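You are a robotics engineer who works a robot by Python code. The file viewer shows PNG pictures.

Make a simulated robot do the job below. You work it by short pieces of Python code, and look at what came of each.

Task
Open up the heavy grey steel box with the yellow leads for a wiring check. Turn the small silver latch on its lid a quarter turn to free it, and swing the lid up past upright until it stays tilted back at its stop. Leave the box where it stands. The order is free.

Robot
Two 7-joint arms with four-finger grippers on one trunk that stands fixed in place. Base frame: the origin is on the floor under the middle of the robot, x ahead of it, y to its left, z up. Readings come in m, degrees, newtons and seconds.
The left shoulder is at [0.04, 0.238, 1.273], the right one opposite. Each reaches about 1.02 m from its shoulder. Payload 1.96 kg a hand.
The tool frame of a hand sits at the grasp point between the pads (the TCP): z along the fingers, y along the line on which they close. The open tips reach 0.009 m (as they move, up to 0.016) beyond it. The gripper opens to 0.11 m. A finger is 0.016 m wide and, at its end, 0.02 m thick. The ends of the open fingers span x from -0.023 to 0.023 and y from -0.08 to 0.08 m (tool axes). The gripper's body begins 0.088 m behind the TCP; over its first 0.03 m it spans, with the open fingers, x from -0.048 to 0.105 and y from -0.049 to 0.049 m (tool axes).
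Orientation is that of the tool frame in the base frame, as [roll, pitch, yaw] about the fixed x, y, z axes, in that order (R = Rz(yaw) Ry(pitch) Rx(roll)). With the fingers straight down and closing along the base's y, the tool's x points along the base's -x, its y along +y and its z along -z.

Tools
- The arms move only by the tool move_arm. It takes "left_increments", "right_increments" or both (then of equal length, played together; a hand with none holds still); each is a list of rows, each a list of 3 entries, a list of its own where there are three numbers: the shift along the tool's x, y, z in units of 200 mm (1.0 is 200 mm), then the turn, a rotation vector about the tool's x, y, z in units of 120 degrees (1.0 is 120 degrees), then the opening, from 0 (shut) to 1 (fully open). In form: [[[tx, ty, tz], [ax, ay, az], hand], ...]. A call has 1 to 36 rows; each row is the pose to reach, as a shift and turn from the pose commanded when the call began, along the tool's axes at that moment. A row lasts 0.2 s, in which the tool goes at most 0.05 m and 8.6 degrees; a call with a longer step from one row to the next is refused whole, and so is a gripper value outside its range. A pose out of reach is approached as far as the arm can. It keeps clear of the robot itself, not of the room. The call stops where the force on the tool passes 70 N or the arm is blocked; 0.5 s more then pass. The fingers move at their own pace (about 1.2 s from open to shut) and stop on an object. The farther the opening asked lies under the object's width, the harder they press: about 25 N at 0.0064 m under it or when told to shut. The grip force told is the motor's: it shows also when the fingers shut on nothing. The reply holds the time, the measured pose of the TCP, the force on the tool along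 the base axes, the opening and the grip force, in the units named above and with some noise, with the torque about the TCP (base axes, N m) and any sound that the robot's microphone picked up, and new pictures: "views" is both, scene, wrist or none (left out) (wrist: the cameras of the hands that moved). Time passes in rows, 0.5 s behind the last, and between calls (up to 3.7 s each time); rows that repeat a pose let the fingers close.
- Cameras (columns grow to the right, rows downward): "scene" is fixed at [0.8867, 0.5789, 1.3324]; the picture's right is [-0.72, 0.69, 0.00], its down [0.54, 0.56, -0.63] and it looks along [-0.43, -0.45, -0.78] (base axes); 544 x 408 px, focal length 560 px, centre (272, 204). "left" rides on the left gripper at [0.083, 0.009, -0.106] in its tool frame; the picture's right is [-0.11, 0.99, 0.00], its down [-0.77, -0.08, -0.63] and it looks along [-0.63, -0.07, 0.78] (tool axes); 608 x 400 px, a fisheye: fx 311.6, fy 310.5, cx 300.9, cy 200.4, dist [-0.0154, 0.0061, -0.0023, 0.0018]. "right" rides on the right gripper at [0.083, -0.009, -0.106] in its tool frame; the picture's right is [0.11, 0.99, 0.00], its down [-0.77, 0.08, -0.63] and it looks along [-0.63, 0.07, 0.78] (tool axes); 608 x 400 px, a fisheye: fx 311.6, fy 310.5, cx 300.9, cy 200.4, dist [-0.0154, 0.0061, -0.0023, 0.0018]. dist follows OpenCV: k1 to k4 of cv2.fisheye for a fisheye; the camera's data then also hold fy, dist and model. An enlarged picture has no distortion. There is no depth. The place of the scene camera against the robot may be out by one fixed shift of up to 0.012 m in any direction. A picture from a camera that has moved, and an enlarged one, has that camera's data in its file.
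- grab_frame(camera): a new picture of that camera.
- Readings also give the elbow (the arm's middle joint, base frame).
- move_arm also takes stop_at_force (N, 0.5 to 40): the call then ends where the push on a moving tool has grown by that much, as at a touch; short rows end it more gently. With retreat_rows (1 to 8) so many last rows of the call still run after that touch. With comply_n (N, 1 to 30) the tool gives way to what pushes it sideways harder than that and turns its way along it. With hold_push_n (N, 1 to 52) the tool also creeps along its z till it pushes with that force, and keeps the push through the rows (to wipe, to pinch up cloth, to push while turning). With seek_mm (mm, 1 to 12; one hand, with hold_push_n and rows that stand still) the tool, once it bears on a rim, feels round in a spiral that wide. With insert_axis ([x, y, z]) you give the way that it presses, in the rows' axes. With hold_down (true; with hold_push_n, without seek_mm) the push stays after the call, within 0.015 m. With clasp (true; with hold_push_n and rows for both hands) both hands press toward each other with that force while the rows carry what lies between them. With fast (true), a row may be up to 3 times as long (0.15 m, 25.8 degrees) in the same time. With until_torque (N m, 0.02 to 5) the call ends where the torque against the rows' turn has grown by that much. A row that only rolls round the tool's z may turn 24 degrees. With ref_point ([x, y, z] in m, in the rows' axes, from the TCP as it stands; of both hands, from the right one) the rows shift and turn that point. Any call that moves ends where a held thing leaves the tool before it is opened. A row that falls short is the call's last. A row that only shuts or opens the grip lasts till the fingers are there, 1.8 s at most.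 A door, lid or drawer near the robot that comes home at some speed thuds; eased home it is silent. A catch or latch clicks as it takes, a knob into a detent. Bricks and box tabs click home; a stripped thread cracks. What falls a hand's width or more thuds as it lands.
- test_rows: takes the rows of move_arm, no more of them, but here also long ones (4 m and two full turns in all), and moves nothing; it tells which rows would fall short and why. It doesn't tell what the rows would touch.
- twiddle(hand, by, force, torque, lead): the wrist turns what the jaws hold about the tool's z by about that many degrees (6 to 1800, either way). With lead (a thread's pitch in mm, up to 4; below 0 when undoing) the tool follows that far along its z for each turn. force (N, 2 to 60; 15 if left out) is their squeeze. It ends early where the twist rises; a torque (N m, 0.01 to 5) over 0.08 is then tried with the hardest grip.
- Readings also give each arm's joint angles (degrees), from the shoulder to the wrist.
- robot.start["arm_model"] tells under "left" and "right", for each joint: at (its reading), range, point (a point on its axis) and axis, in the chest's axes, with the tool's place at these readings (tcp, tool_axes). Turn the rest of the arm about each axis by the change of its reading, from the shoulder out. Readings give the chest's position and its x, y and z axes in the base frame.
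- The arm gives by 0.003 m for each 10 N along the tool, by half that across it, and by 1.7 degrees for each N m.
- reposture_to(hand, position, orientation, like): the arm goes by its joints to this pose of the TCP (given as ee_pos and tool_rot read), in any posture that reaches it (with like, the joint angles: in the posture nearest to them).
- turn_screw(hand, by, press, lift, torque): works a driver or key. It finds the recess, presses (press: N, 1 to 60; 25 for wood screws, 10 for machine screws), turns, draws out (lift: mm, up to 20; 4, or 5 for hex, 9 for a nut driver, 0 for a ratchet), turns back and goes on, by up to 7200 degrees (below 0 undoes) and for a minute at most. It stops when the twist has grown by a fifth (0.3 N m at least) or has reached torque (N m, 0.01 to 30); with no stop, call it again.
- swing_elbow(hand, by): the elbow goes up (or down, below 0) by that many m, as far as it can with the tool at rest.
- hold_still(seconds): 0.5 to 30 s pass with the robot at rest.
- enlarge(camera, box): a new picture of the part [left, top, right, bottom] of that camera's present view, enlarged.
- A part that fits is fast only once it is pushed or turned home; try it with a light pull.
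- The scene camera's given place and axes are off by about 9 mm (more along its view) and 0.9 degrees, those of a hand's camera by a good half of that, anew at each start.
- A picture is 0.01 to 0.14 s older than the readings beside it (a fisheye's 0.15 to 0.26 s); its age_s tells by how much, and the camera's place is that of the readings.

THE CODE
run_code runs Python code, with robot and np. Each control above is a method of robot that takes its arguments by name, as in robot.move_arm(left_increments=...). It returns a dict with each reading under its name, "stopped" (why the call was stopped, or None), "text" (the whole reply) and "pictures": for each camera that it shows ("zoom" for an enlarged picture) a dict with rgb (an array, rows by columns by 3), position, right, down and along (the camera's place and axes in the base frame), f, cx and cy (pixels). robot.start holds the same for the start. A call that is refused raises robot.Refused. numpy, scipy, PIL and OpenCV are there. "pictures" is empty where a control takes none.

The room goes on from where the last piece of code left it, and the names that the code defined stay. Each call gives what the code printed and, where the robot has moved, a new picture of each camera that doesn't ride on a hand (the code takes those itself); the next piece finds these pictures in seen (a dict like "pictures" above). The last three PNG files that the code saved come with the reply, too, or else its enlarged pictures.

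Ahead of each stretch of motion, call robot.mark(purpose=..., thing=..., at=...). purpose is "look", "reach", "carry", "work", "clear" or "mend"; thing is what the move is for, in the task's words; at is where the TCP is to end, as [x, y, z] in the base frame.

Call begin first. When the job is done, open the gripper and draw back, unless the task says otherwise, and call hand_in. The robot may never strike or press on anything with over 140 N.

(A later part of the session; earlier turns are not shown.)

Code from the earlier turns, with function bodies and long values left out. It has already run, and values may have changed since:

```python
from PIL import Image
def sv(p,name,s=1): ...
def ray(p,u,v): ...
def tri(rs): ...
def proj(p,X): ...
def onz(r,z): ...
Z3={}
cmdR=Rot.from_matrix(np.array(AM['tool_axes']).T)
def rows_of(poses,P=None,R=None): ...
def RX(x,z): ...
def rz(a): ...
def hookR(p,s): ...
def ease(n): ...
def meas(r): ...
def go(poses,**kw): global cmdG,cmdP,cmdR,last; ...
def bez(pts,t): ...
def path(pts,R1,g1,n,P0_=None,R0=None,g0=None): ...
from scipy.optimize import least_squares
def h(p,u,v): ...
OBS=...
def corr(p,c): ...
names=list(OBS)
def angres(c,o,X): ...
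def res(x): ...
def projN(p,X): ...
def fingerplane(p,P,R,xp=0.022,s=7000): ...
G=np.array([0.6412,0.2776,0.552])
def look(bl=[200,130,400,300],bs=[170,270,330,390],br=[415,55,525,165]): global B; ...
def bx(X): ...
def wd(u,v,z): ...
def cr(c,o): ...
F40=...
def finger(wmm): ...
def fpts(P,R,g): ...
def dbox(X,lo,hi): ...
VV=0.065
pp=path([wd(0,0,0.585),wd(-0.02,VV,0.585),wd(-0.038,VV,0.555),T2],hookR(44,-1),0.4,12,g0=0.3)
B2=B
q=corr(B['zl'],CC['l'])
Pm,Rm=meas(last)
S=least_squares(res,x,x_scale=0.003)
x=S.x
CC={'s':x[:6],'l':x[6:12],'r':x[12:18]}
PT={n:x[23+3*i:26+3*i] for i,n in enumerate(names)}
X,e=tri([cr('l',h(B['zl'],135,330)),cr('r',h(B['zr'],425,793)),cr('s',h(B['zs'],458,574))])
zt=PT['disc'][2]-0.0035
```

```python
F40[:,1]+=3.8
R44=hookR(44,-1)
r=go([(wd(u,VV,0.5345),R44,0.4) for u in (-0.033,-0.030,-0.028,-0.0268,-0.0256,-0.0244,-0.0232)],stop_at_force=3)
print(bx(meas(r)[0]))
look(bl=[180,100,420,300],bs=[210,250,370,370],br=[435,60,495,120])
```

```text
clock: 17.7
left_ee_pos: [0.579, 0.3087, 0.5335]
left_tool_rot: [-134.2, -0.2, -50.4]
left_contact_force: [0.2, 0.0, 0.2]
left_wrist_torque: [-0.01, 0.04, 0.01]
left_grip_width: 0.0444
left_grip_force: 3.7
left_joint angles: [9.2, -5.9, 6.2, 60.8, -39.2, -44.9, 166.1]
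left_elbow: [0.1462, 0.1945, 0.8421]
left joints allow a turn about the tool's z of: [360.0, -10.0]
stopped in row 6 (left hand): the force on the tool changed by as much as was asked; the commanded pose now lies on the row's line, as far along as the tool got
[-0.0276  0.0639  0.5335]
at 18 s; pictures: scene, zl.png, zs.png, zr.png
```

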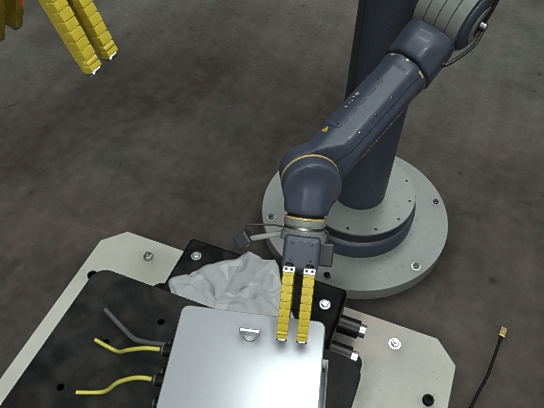

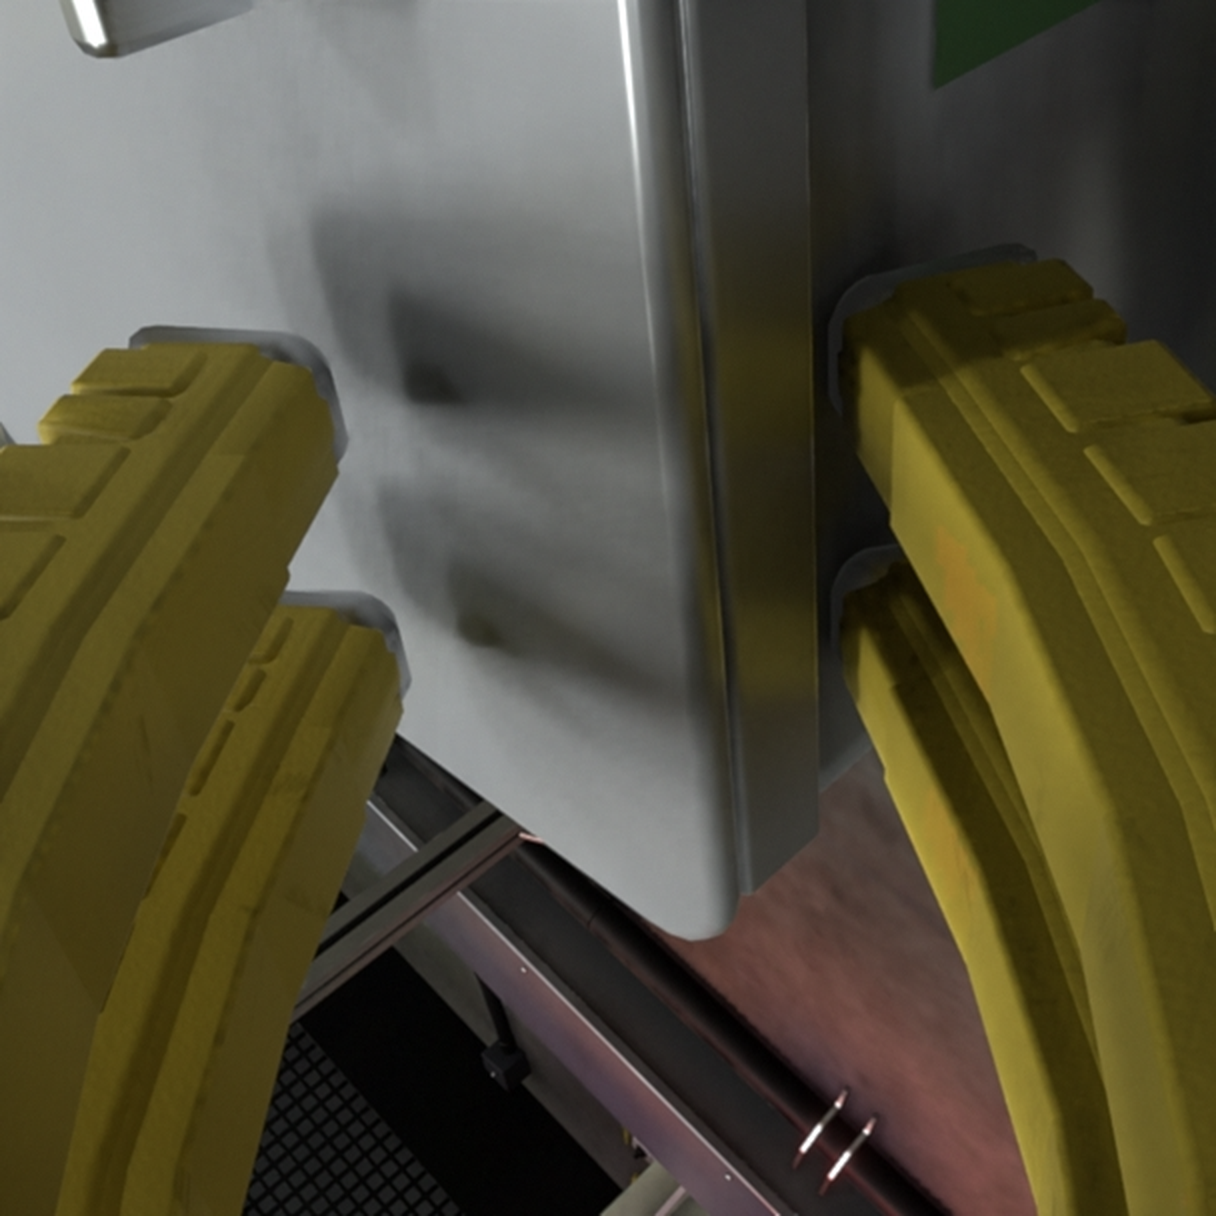

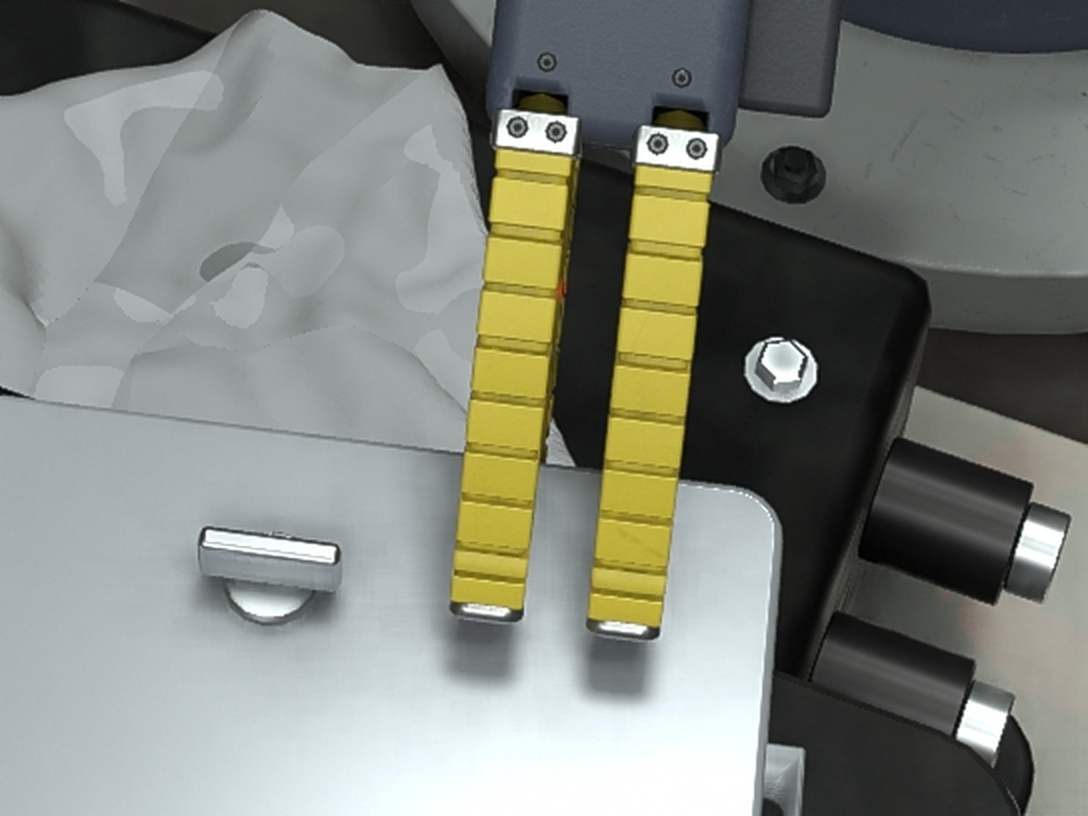

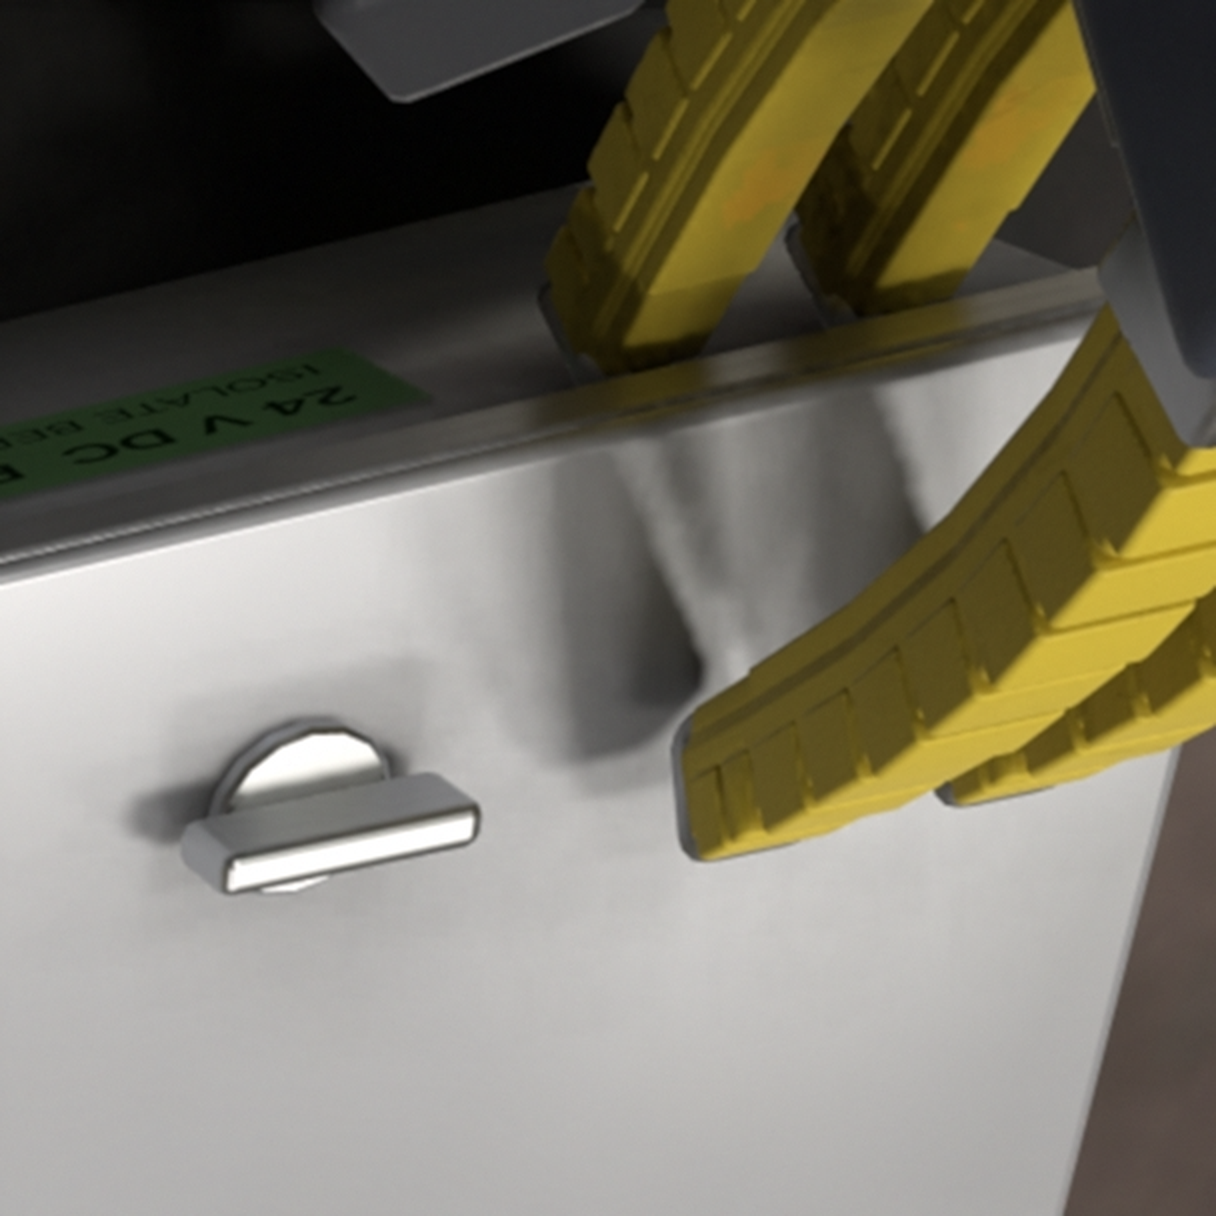

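```python
cmdP=wd(-0.0272,VV,0.5345);cmdR=R44
Hh=np.array([0.134,0.529]);S0=np.array([-0.0405,0.5187])
def lidpt(q,th):
    t=np.radians(th);d=np.array(q)-Hh
    return Hh+np.array([d[0]*np.cos(t)+d[1]*np.sin(t),-d[0]*np.sin(t)+d[1]*np.cos(t)])
def tcp_for(th,p,yc,zc):
    s=lidpt(S0,th);R=hookR(p,-1)
    return wd(s[0],VV,s[1])-R.apply([0,yc,zc]),R
for th,yc,zc in [(0,.0225,.006),(6,.0225,.006),(9,.023,.003),(12,.0235,0),(16,.024,-.004)]: print(th,bx(tcp_for(th,44,yc,zc)[0]))
robot.mark(purpose='work',thing='lid',at=wd(0.185,VV,0.69).tolist())
uz=[(-0.0272,0.538),(-0.0272,0.543),(-0.0272,0.548),(-0.0272,0.553),(-0.0272,0.558),(-0.0268,0.563),(-0.0255,0.568),(-0.0235,0.5725),(-0.021,0.577),(-0.018,0.581)]
r=go([(wd(u,VV,z),R44,0.4) for u,z in uz],stop_at_force=14)
print(bx(meas(r)[0]))
look(bl=[150,40,450,330],bs=[210,270,370,390],br=[415,55,525,165])
```

```text
0 [-0.0292  0.065   0.5391]
6 [-0.0293  0.065   0.5573]
9 [-0.0261  0.065   0.5648]
12 [-0.0225  0.065   0.5721]
16 [-0.017   0.065   0.5817]
clock: 20.1
left_ee_pos: [0.5847, 0.3162, 0.5797]
left_tool_rot: [-134.3, -0.2, -50.4]
left_contact_force: [-2.7, -1.9, -2.3]
left_wrist_torque: [0.0, 0.06, -0.02]
left_grip_width: 0.0454
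left_grip_force: 5.2
left_joint angles: [7.7, -8.4, 9.8, 71.5, -31.6, -49.8, 154.6]
left_elbow: [0.1314, 0.1794, 0.8461]
left joints allow a turn about the tool's z of: [360.0, 0.0]
[-0.0184  0.066   0.5797]
at 20 s; pictures: scene, zl.png, zs.png, zr.png
```

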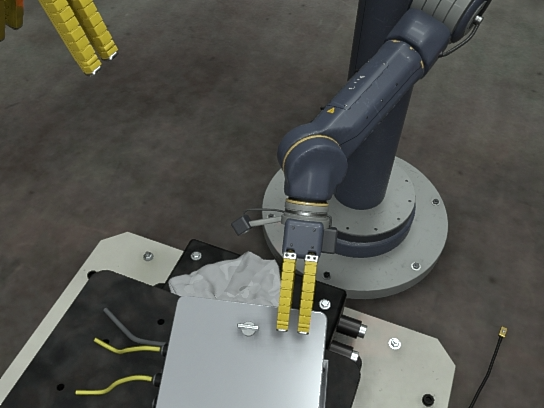

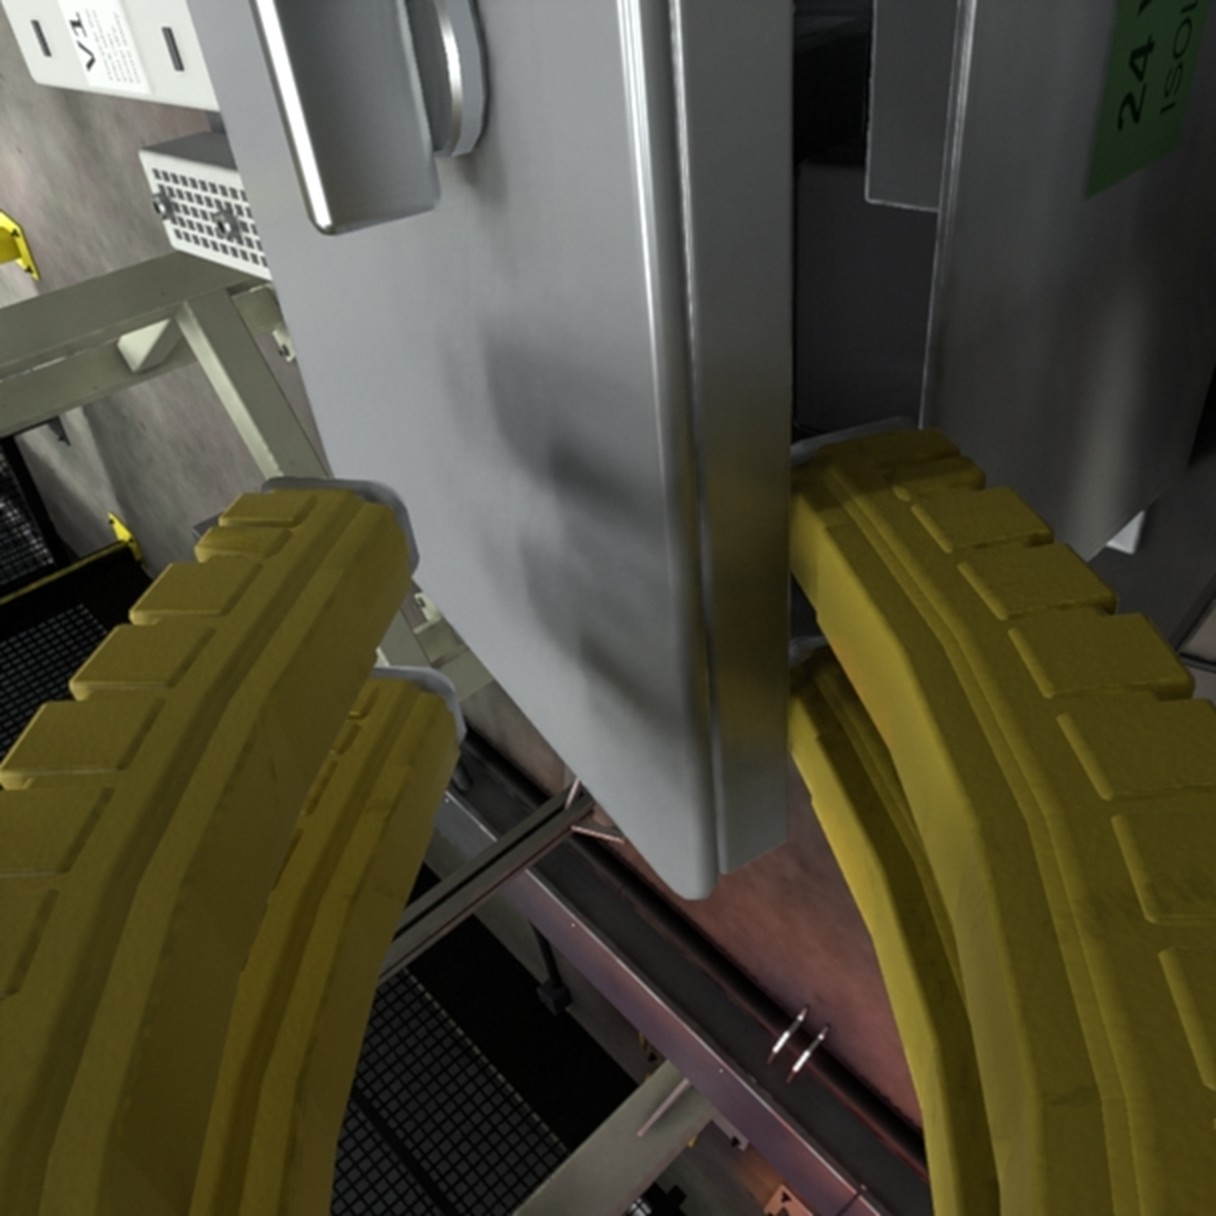

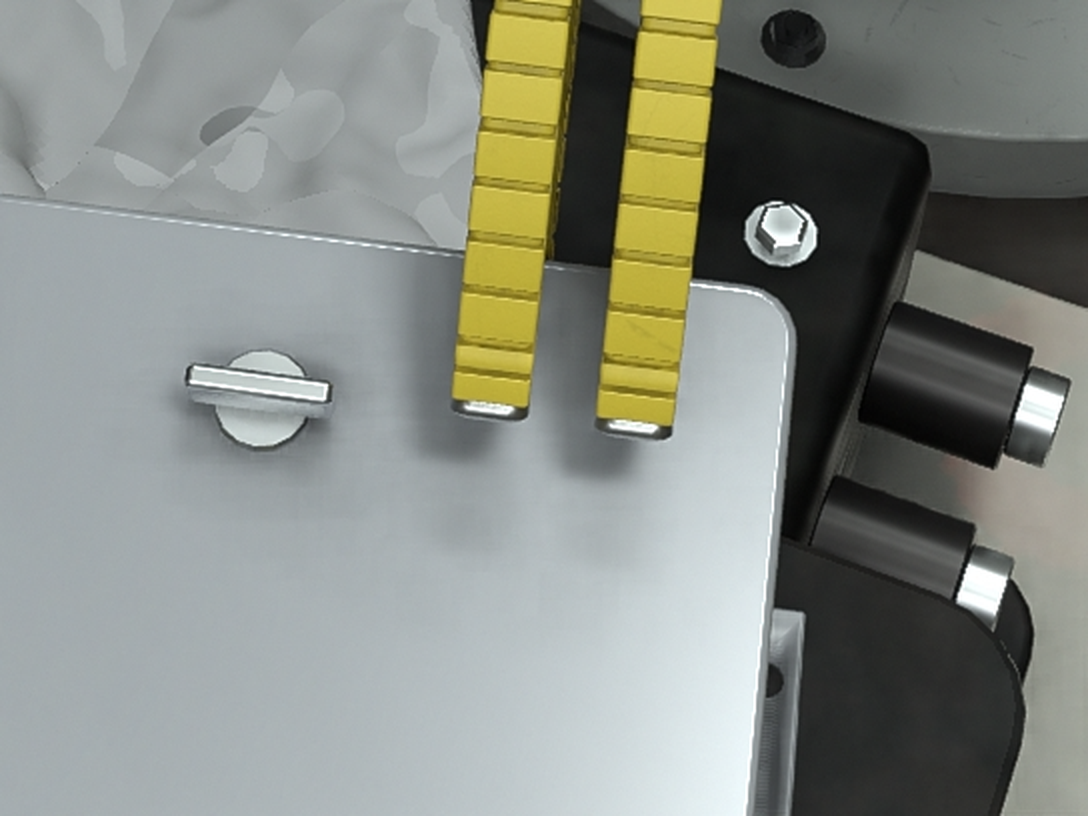

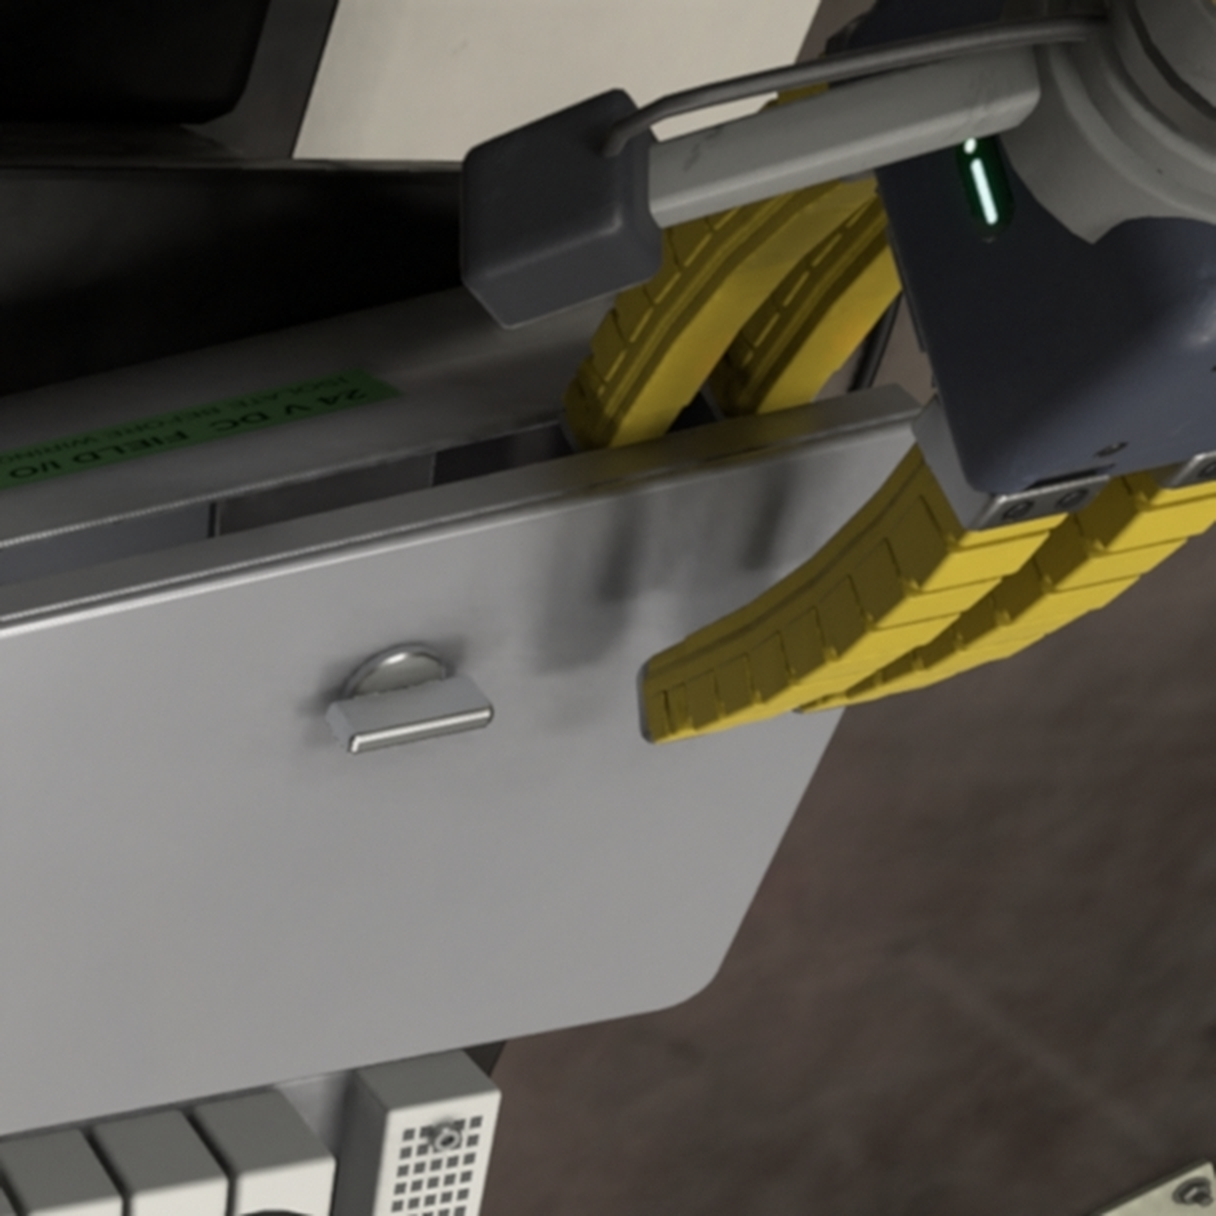

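```python
def lid_clear(X,th):
    t=np.radians(-th);d=X[:,[0,2]]-Hh
    q=Hh+np.c_[d[:,0]*np.cos(t)+d[:,1]*np.sin(t),-d[:,0]*np.sin(t)+d[:,1]*np.cos(t)]
    return min(dbox(q,[-.040,.529],[.134,.5337]),dbox(q,[-.0405,.5187],[-.038,.53]))
def cage(P,R,g):
    lo,up=fpts(P,R,g);b=bx(P);a=np.degrees(np.arctan2(b[2]-Hh[1],Hh[0]-b[0]))
    ths=np.arange(a-25,a+25,0.25)
    l=[t for t in ths if lid_clear(lo,t)<0.0007];u=[t for t in ths if lid_clear(up,t)<0.0007]
    tl=max(l) if l else None;tu=min(u) if u else None
    s=lidpt(S0,tl);st=R.inv().apply(wd(s[0],VV,s[1])-P)
    return tl,tu,st[1:],np.linalg.norm(lo[:,[0,2]]-Hh,axis=1).min(),np.linalg.norm(up[:,[0,2]]-Hh,axis=1).min()
b=bx(cmdP);a0=np.degrees(np.arctan2(b[2]-Hh[1],Hh[0]-b[0]));r0=np.hypot(b[2]-Hh[1],Hh[0]-b[0]);print(a0,r0)
from scipy.interpolate import PchipInterpolator as PI
fr=PI([a0,30,45,60,80,95,125],[r0,0.162,0.162,0.161,0.159,0.158,0.158])
fp=PI([a0,30,45,60,80,95,105,115,125],[44,45,50,58,68,72,71,68,63])
fg=PI([a0,30,60,80,125],[.4,.4,.3,.22,.22])
def arc(a):
    t=np.radians(a);rr=float(fr(a))
    return wd(Hh[0]-rr*np.cos(t),VV,Hh[1]+rr*np.sin(t)),hookR(float(fp(a)),-1),float(fg(a))
aa=[a0,22,27,33,40,47,54,61,68,75,82,88,94,100,105,110,115,120,125]
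for a in aa: print(round(a),bx(arc(a)[0]),cage(*arc(a)))
print(robot.test_rows(left_increments=rows_of([arc(a) for a in aa]))['text'])
```

```text
18.886087369709266 0.1606486850241856
19 [-0.018  0.065  0.581] (np.float64(15.136087369709262), np.float64(23.886087369709262), array([ 0.0251, -0.0024]), np.float64(0.1624242404973761), np.float64(0.13242475458708974))
22 [-0.0155  0.065   0.5894] (np.float64(18.00000000000001), np.float64(27.25000000000001), array([ 0.0254, -0.0028]), np.float64(0.1614455693406944), np.float64(0.1348609944923987))
27 [-0.0102  0.065   0.6025] (np.float64(22.999999999999986), np.float64(32.749999999999986), array([ 0.0249, -0.0042]), np.float64(0.15983619154675754), np.float64(0.13850475584791014))
33 [-0.0019  0.065   0.6172] (np.float64(28.749999999999993), np.float64(38.99999999999999), array([ 0.0251, -0.0059]), np.float64(0.15740634826102867), np.float64(0.14210495230711512))
40 [0.0099 0.065  0.6331] (np.float64(35.49999999999999), np.float64(45.99999999999999), array([ 0.0253, -0.0077]), np.float64(0.1548520284465054), np.float64(0.1452214366106697))
47 [0.0235 0.065  0.6475] (np.float64(42.75), np.float64(52.75), array([ 0.0239, -0.0097]), np.float64(0.15260618848988844), np.float64(0.14762282664815238))
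54 [0.0391 0.065  0.6597] (np.float64(50.0), np.float64(59.25), array([ 0.0226, -0.0116]), np.float64(0.14966648649115272), np.float64(0.1487961110957914))
61 [0.056  0.065  0.6697] (np.float64(56.999999999999986), np.float64(65.74999999999999), array([ 0.0219, -0.0134]), np.float64(0.14652136925935502), np.float64(0.14963245441444642))
68 [0.074  0.065  0.6776] (np.float64(64.0), np.float64(72.25), array([ 0.021 , -0.0153]), np.float64(0.14345171111624805), np.float64(0.1500726030629994))
75 [0.0927 0.065  0.683 ] (np.float64(71.00000000000001), np.float64(78.50000000000001), array([ 0.02  , -0.0173]), np.float64(0.14058017480731858), np.float64(0.15040172491896509))
82 [0.1119 0.065  0.6863] (np.float64(78.0), np.float64(85.5), array([ 0.0185, -0.0193]), np.float64(0.1378458559587443), np.float64(0.15133059472710425))
88 [0.1285 0.065  0.6872] (np.float64(84.24999999999999), np.float64(91.24999999999999), array([ 0.0162, -0.0209]), np.float64(0.13554262628543962), np.float64(0.15204282978255776))
94 [0.145  0.065  0.6866] (np.float64(90.75000000000001), np.float64(96.75000000000001), array([ 0.0128, -0.0221]), np.float64(0.1331875597081364), np.float64(0.15329131519992728))
100 [0.1614 0.065  0.6846] (np.float64(97.24999999999999), np.float64(102.49999999999999), array([ 0.0089, -0.0228]), np.float64(0.1307963061063166), np.float64(0.15533968511519658))
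105 [0.1749 0.065  0.6816] (np.float64(103.0), np.float64(107.0), array([ 0.0046, -0.0225]), np.float64(0.1289591071731475), np.float64(0.1572177304992389))
110 [0.188  0.065  0.6775] (np.float64(108.75), np.float64(111.5), array([ 0.0003, -0.0215]), np.float64(0.12733743500235387), np.float64(0.15926660780497331))
115 [0.2008 0.065  0.6722] (np.float64(114.74999999999997), np.float64(115.99999999999997), array([-0.0045, -0.0193]), np.float64(0.12606951983744435), np.float64(0.16146857168998988))
120 [0.213  0.065  0.6658] (np.float64(120.75000000000001), np.float64(120.75000000000001), array([-0.0088, -0.0162]), np.float64(0.1251004990889056), np.float64(0.163744179474006))
125 [0.2246 0.065  0.6584] (np.float64(126.75000000000001), np.float64(125.00000000000001), array([-0.0124, -0.0122]), np.float64(0.12408453489803652), np.float64(0.16583272848995087))
every row is in reach
at 20 s; pictures: scene
```

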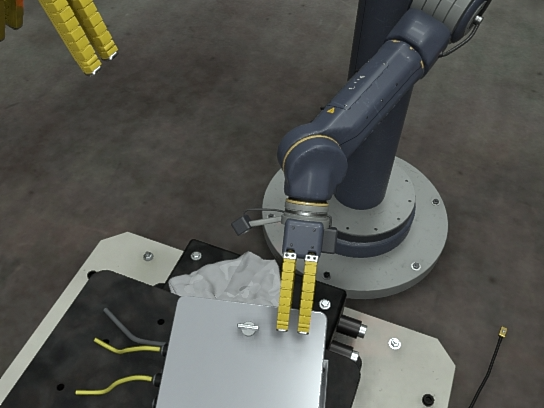

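```python
fg=PI([a0,30,60,80,100,115,125],[.4,.4,.31,.25,.25,.29,.33])
r=go([arc(a) for a in [21,24.5,29,34,39.5,45,50.5,56,61.5,67,72.5,78,82.5,86,88]])
print(bx(meas(r)[0]))
look(bl=[150,40,450,330],bs=[130,240,390,408],br=[360,50,560,230])
```

```text
clock: 23.6
left_ee_pos: [0.6979, 0.4091, 0.6878]
left_tool_rot: [-160.9, -0.1, -50.6]
left_contact_force: [-0.1, -0.5, 0.3]
left_wrist_torque: [-0.03, 0.03, 0.02]
left_grip_width: 0.0288
left_grip_force: 4.4
left_joint angles: [34.9, -1.4, 26.5, 59.7, 3.6, -86.8, 133.6]
left_elbow: [0.3195, 0.2421, 0.9274]
left joints allow a turn about the tool's z of: [350.0, -80.0]
[0.128  0.0649 0.6878]
at 24 s; pictures: scene, zl.png, zs.png, zr.png
```

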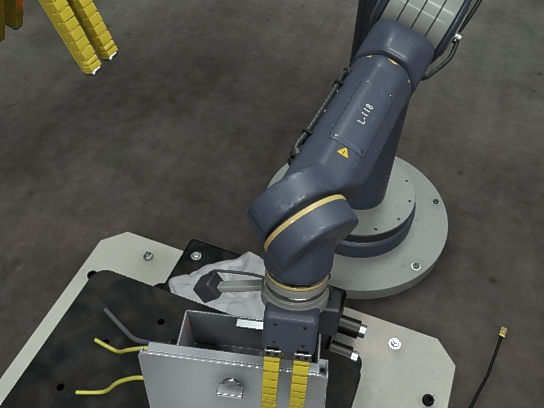

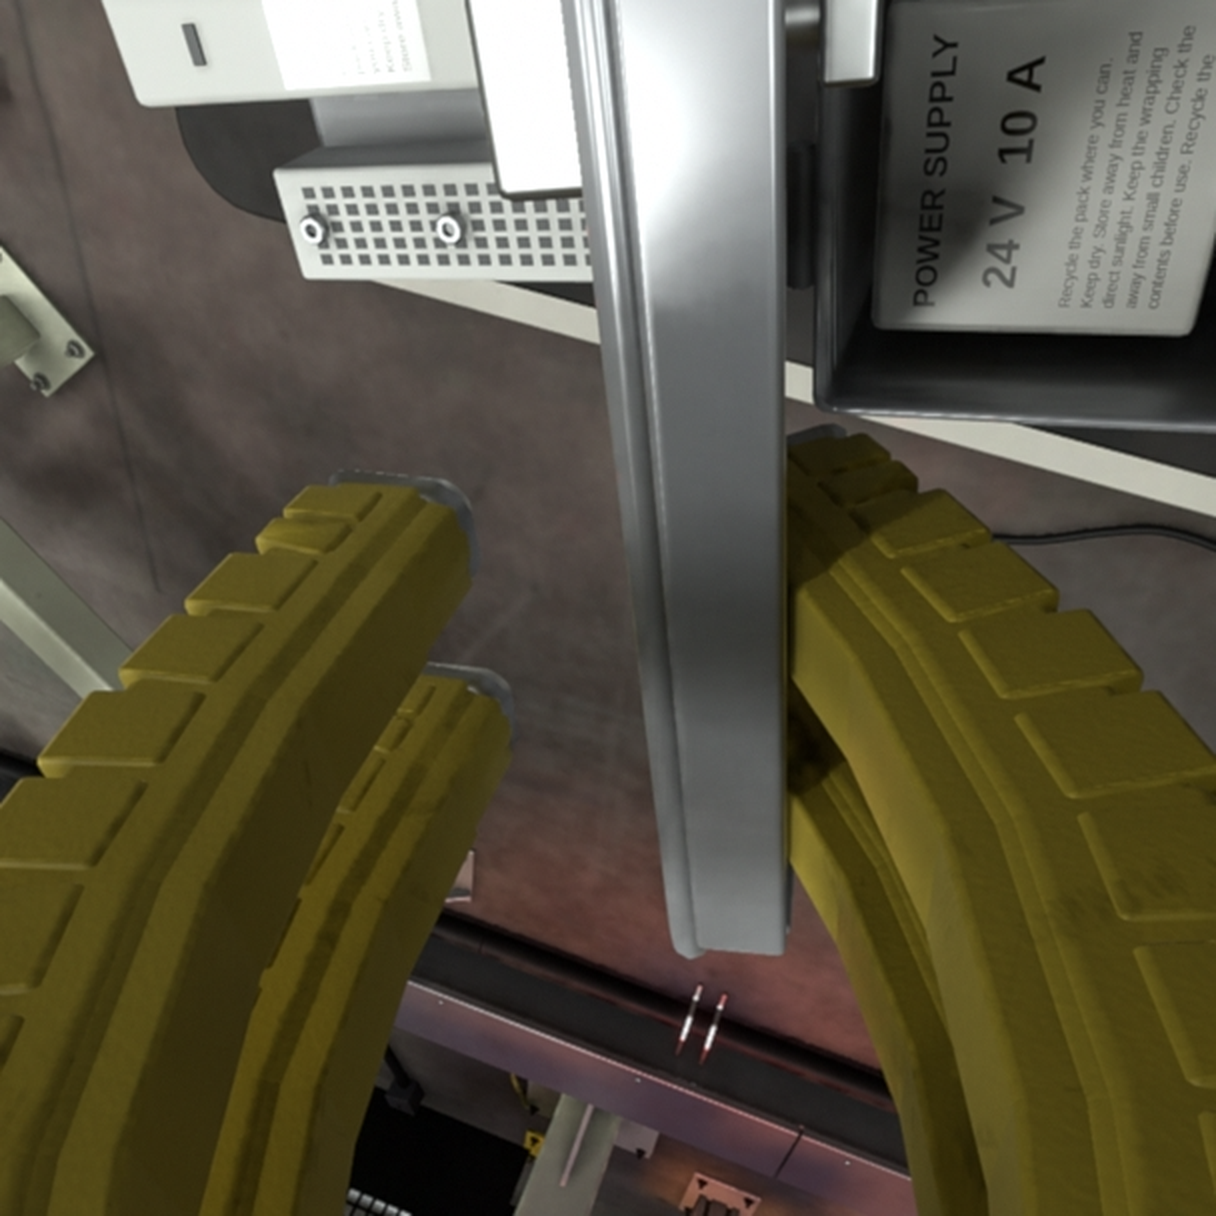

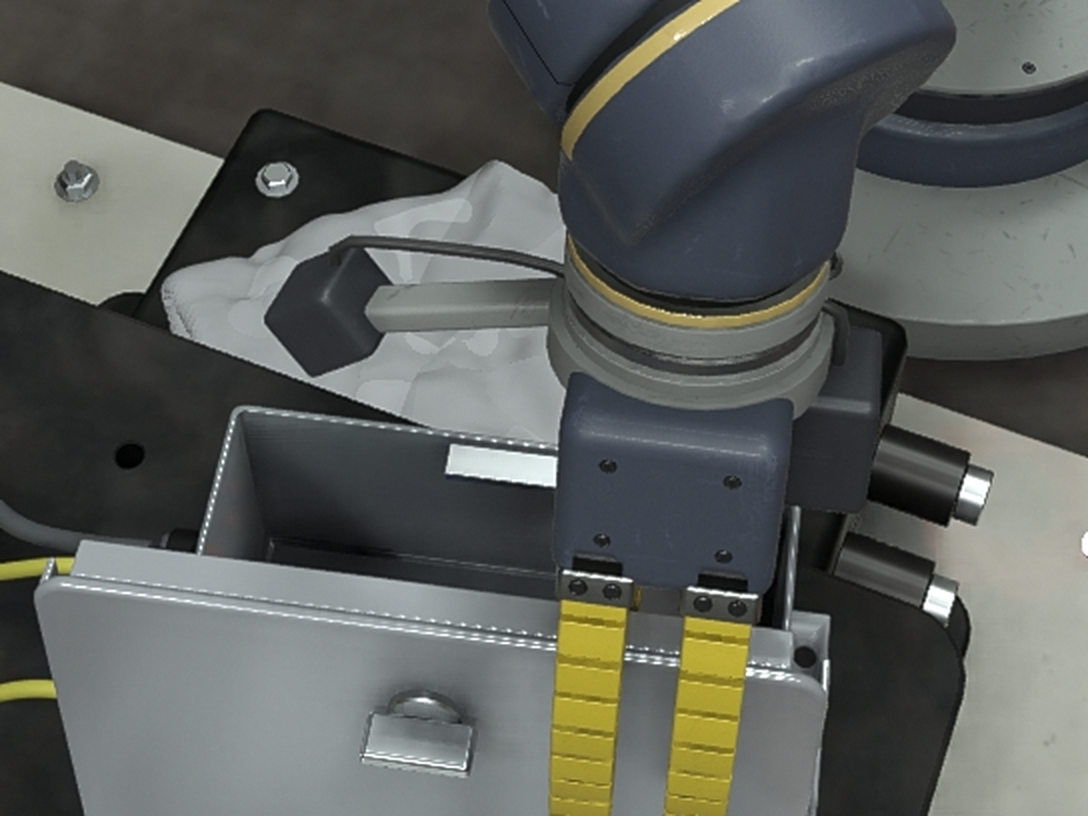

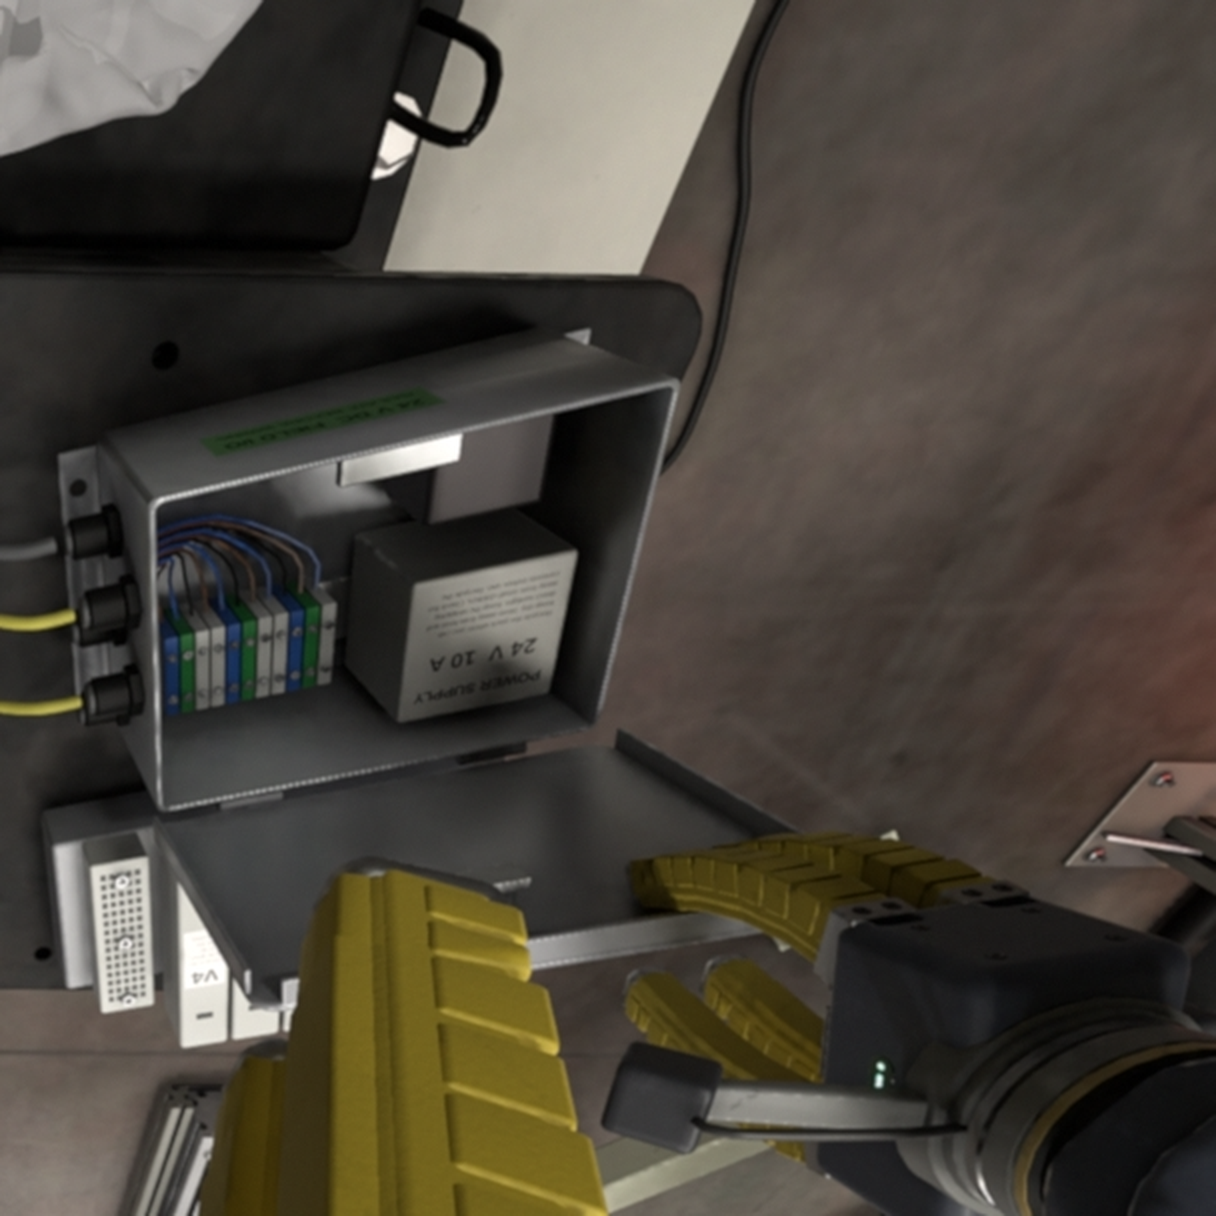

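```python
B3=B
X,e=tri([cr('l',h(B['zl'],783,955)),cr('s',h(B['zs'],793,631))]);b=bx(X);print('skirt corner',b,e,np.degrees(np.arctan2(b[2]-Hh[1],Hh[0]-b[0]))+3.4,np.hypot(b[2]-Hh[1],Hh[0]-b[0]))
r=go([arc(a) for a in np.arange(89.6,122,1.6)],stop_at_force=3)
b=bx(meas(r)[0]);print(b,np.degrees(np.arctan2(b[2]-Hh[1],Hh[0]-b[0])))
look(bl=[150,40,450,330],bs=[130,240,390,408],br=[360,60,570,270])
```

```text
skirt corner [0.103  0.101  0.6996] [0.0006 0.0006] 83.10247047230806 0.17343852693141013
clock: 27.4
left_ee_pos: [0.749, 0.4497, 0.6742]
left_tool_rot: [-158.8, -0.1, -50.4]
left_contact_force: [1.3, 1.3, 0.1]
left_wrist_torque: [0.01, 0.01, 0.0]
left_grip_width: 0.0342
left_grip_force: 4.8
left_joint angles: [44.3, 6.3, 22.3, 36.0, -0.4, -70.6, 133.7]
left_elbow: [0.3679, 0.2999, 0.9774]
left joints allow a turn about the tool's z of: [330.0, -50.0]
stopped in row 17 (left hand): the force on the tool changed by as much as was asked; the commanded pose now lies on the row's line, as far along as the tool got
[0.1933 0.0634 0.6742] 112.19921589246871
at 27 s; pictures: scene, zl.png, zs.png, zr.png
```

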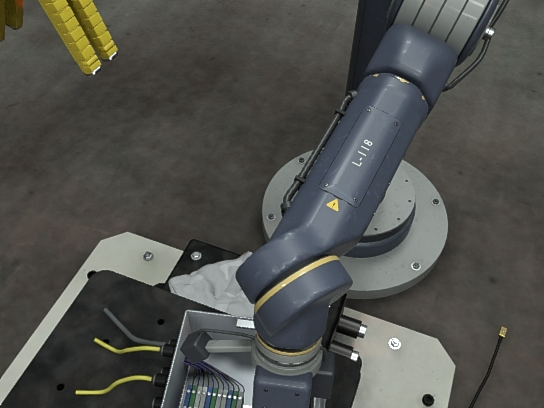

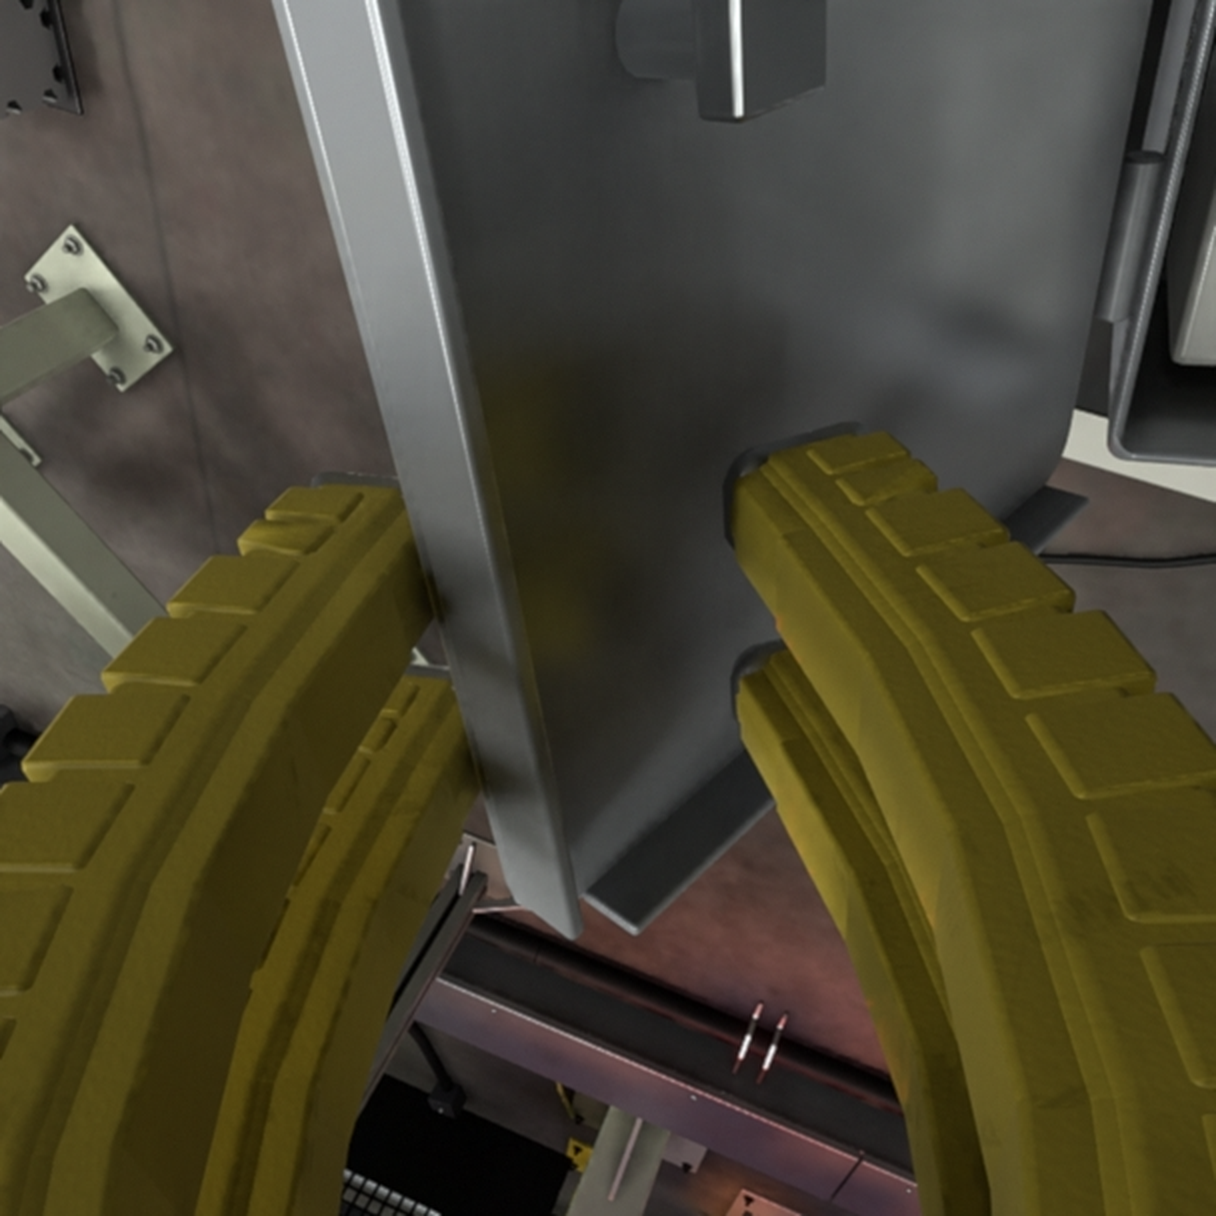

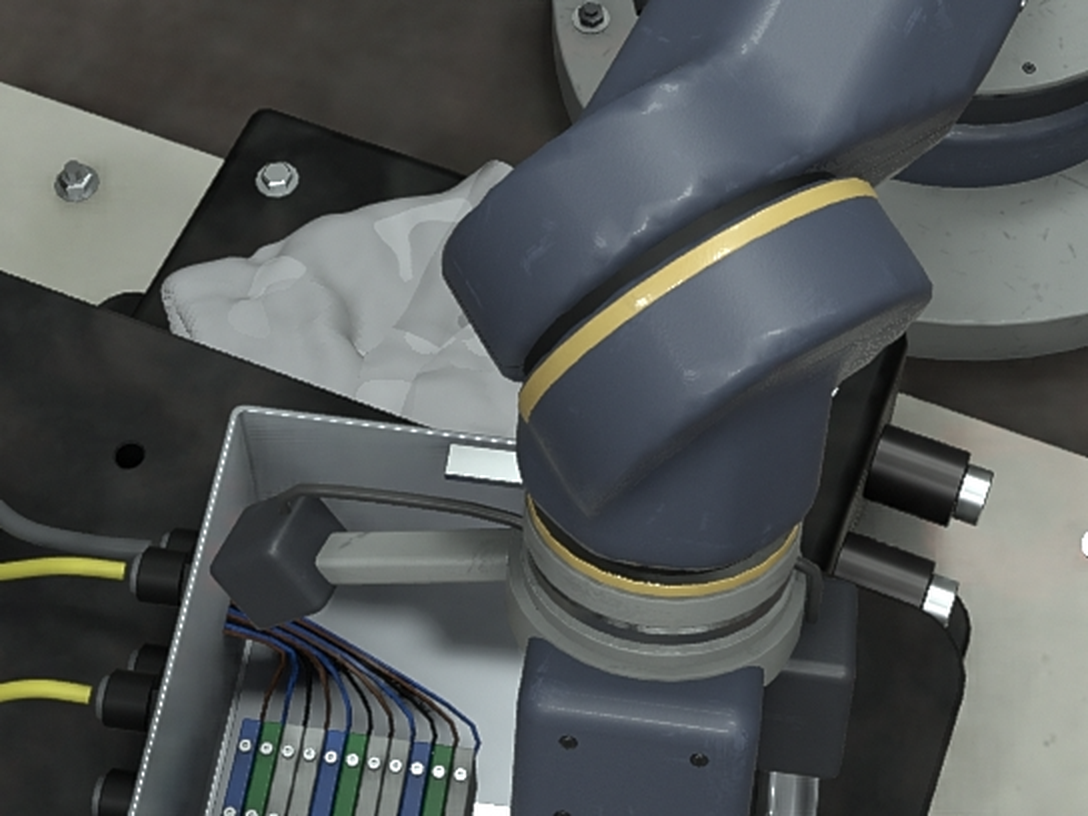

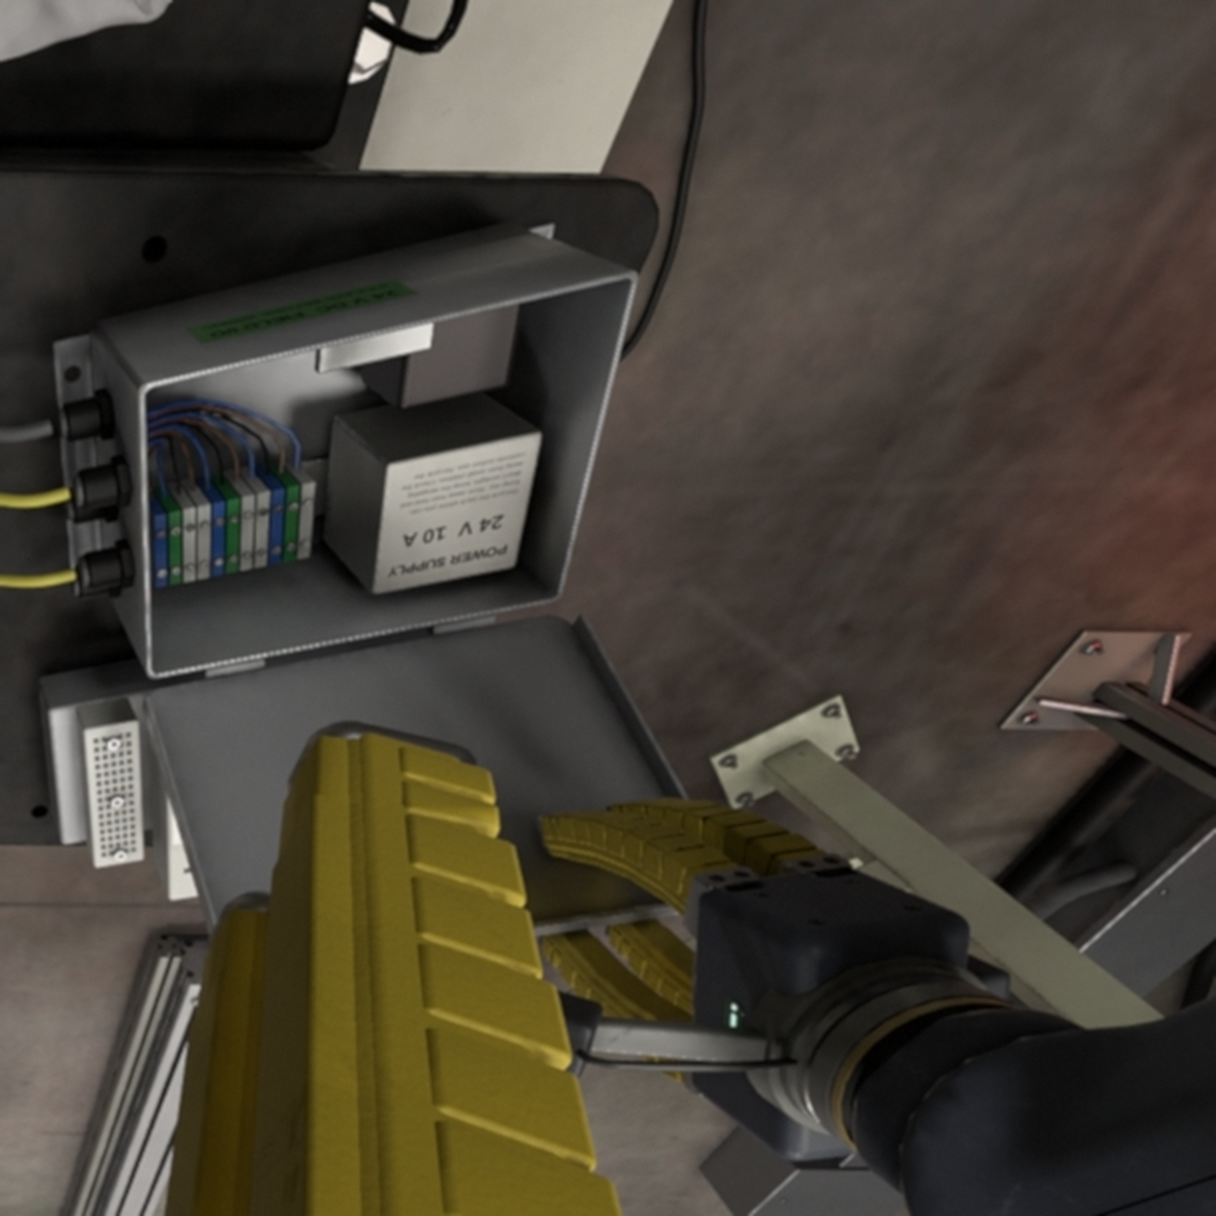

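```python
B4=B
robot.mark(purpose='clear',thing='lid',at=wd(0.05,0.16,0.82).tolist())
r=go([(cmdP,cmdR,0.48)])
look(bl=[150,40,450,330],bs=[130,240,390,408],br=[360,60,570,270])
```

```text
clock: 28.4
left_ee_pos: [0.7489, 0.4495, 0.6742]
left_tool_rot: [-158.8, -0.1, -50.4]
left_contact_force: [-0.6, -0.6, -0.6]
left_mean force: [0.64, 0.51, -0.07]
left_wrist_torque: [0.02, -0.01, 0.01]
left_grip_width: 0.0541
left_grip_force: 3.0
left_joint angles: [44.3, 6.3, 22.3, 36.0, -0.4, -70.6, 133.7]
left_elbow: [0.3679, 0.2999, 0.9774]
left joints allow a turn about the tool's z of: [330.0, -50.0]
at 28 s; pictures: scene, zl.png, zs.png, zr.png
```

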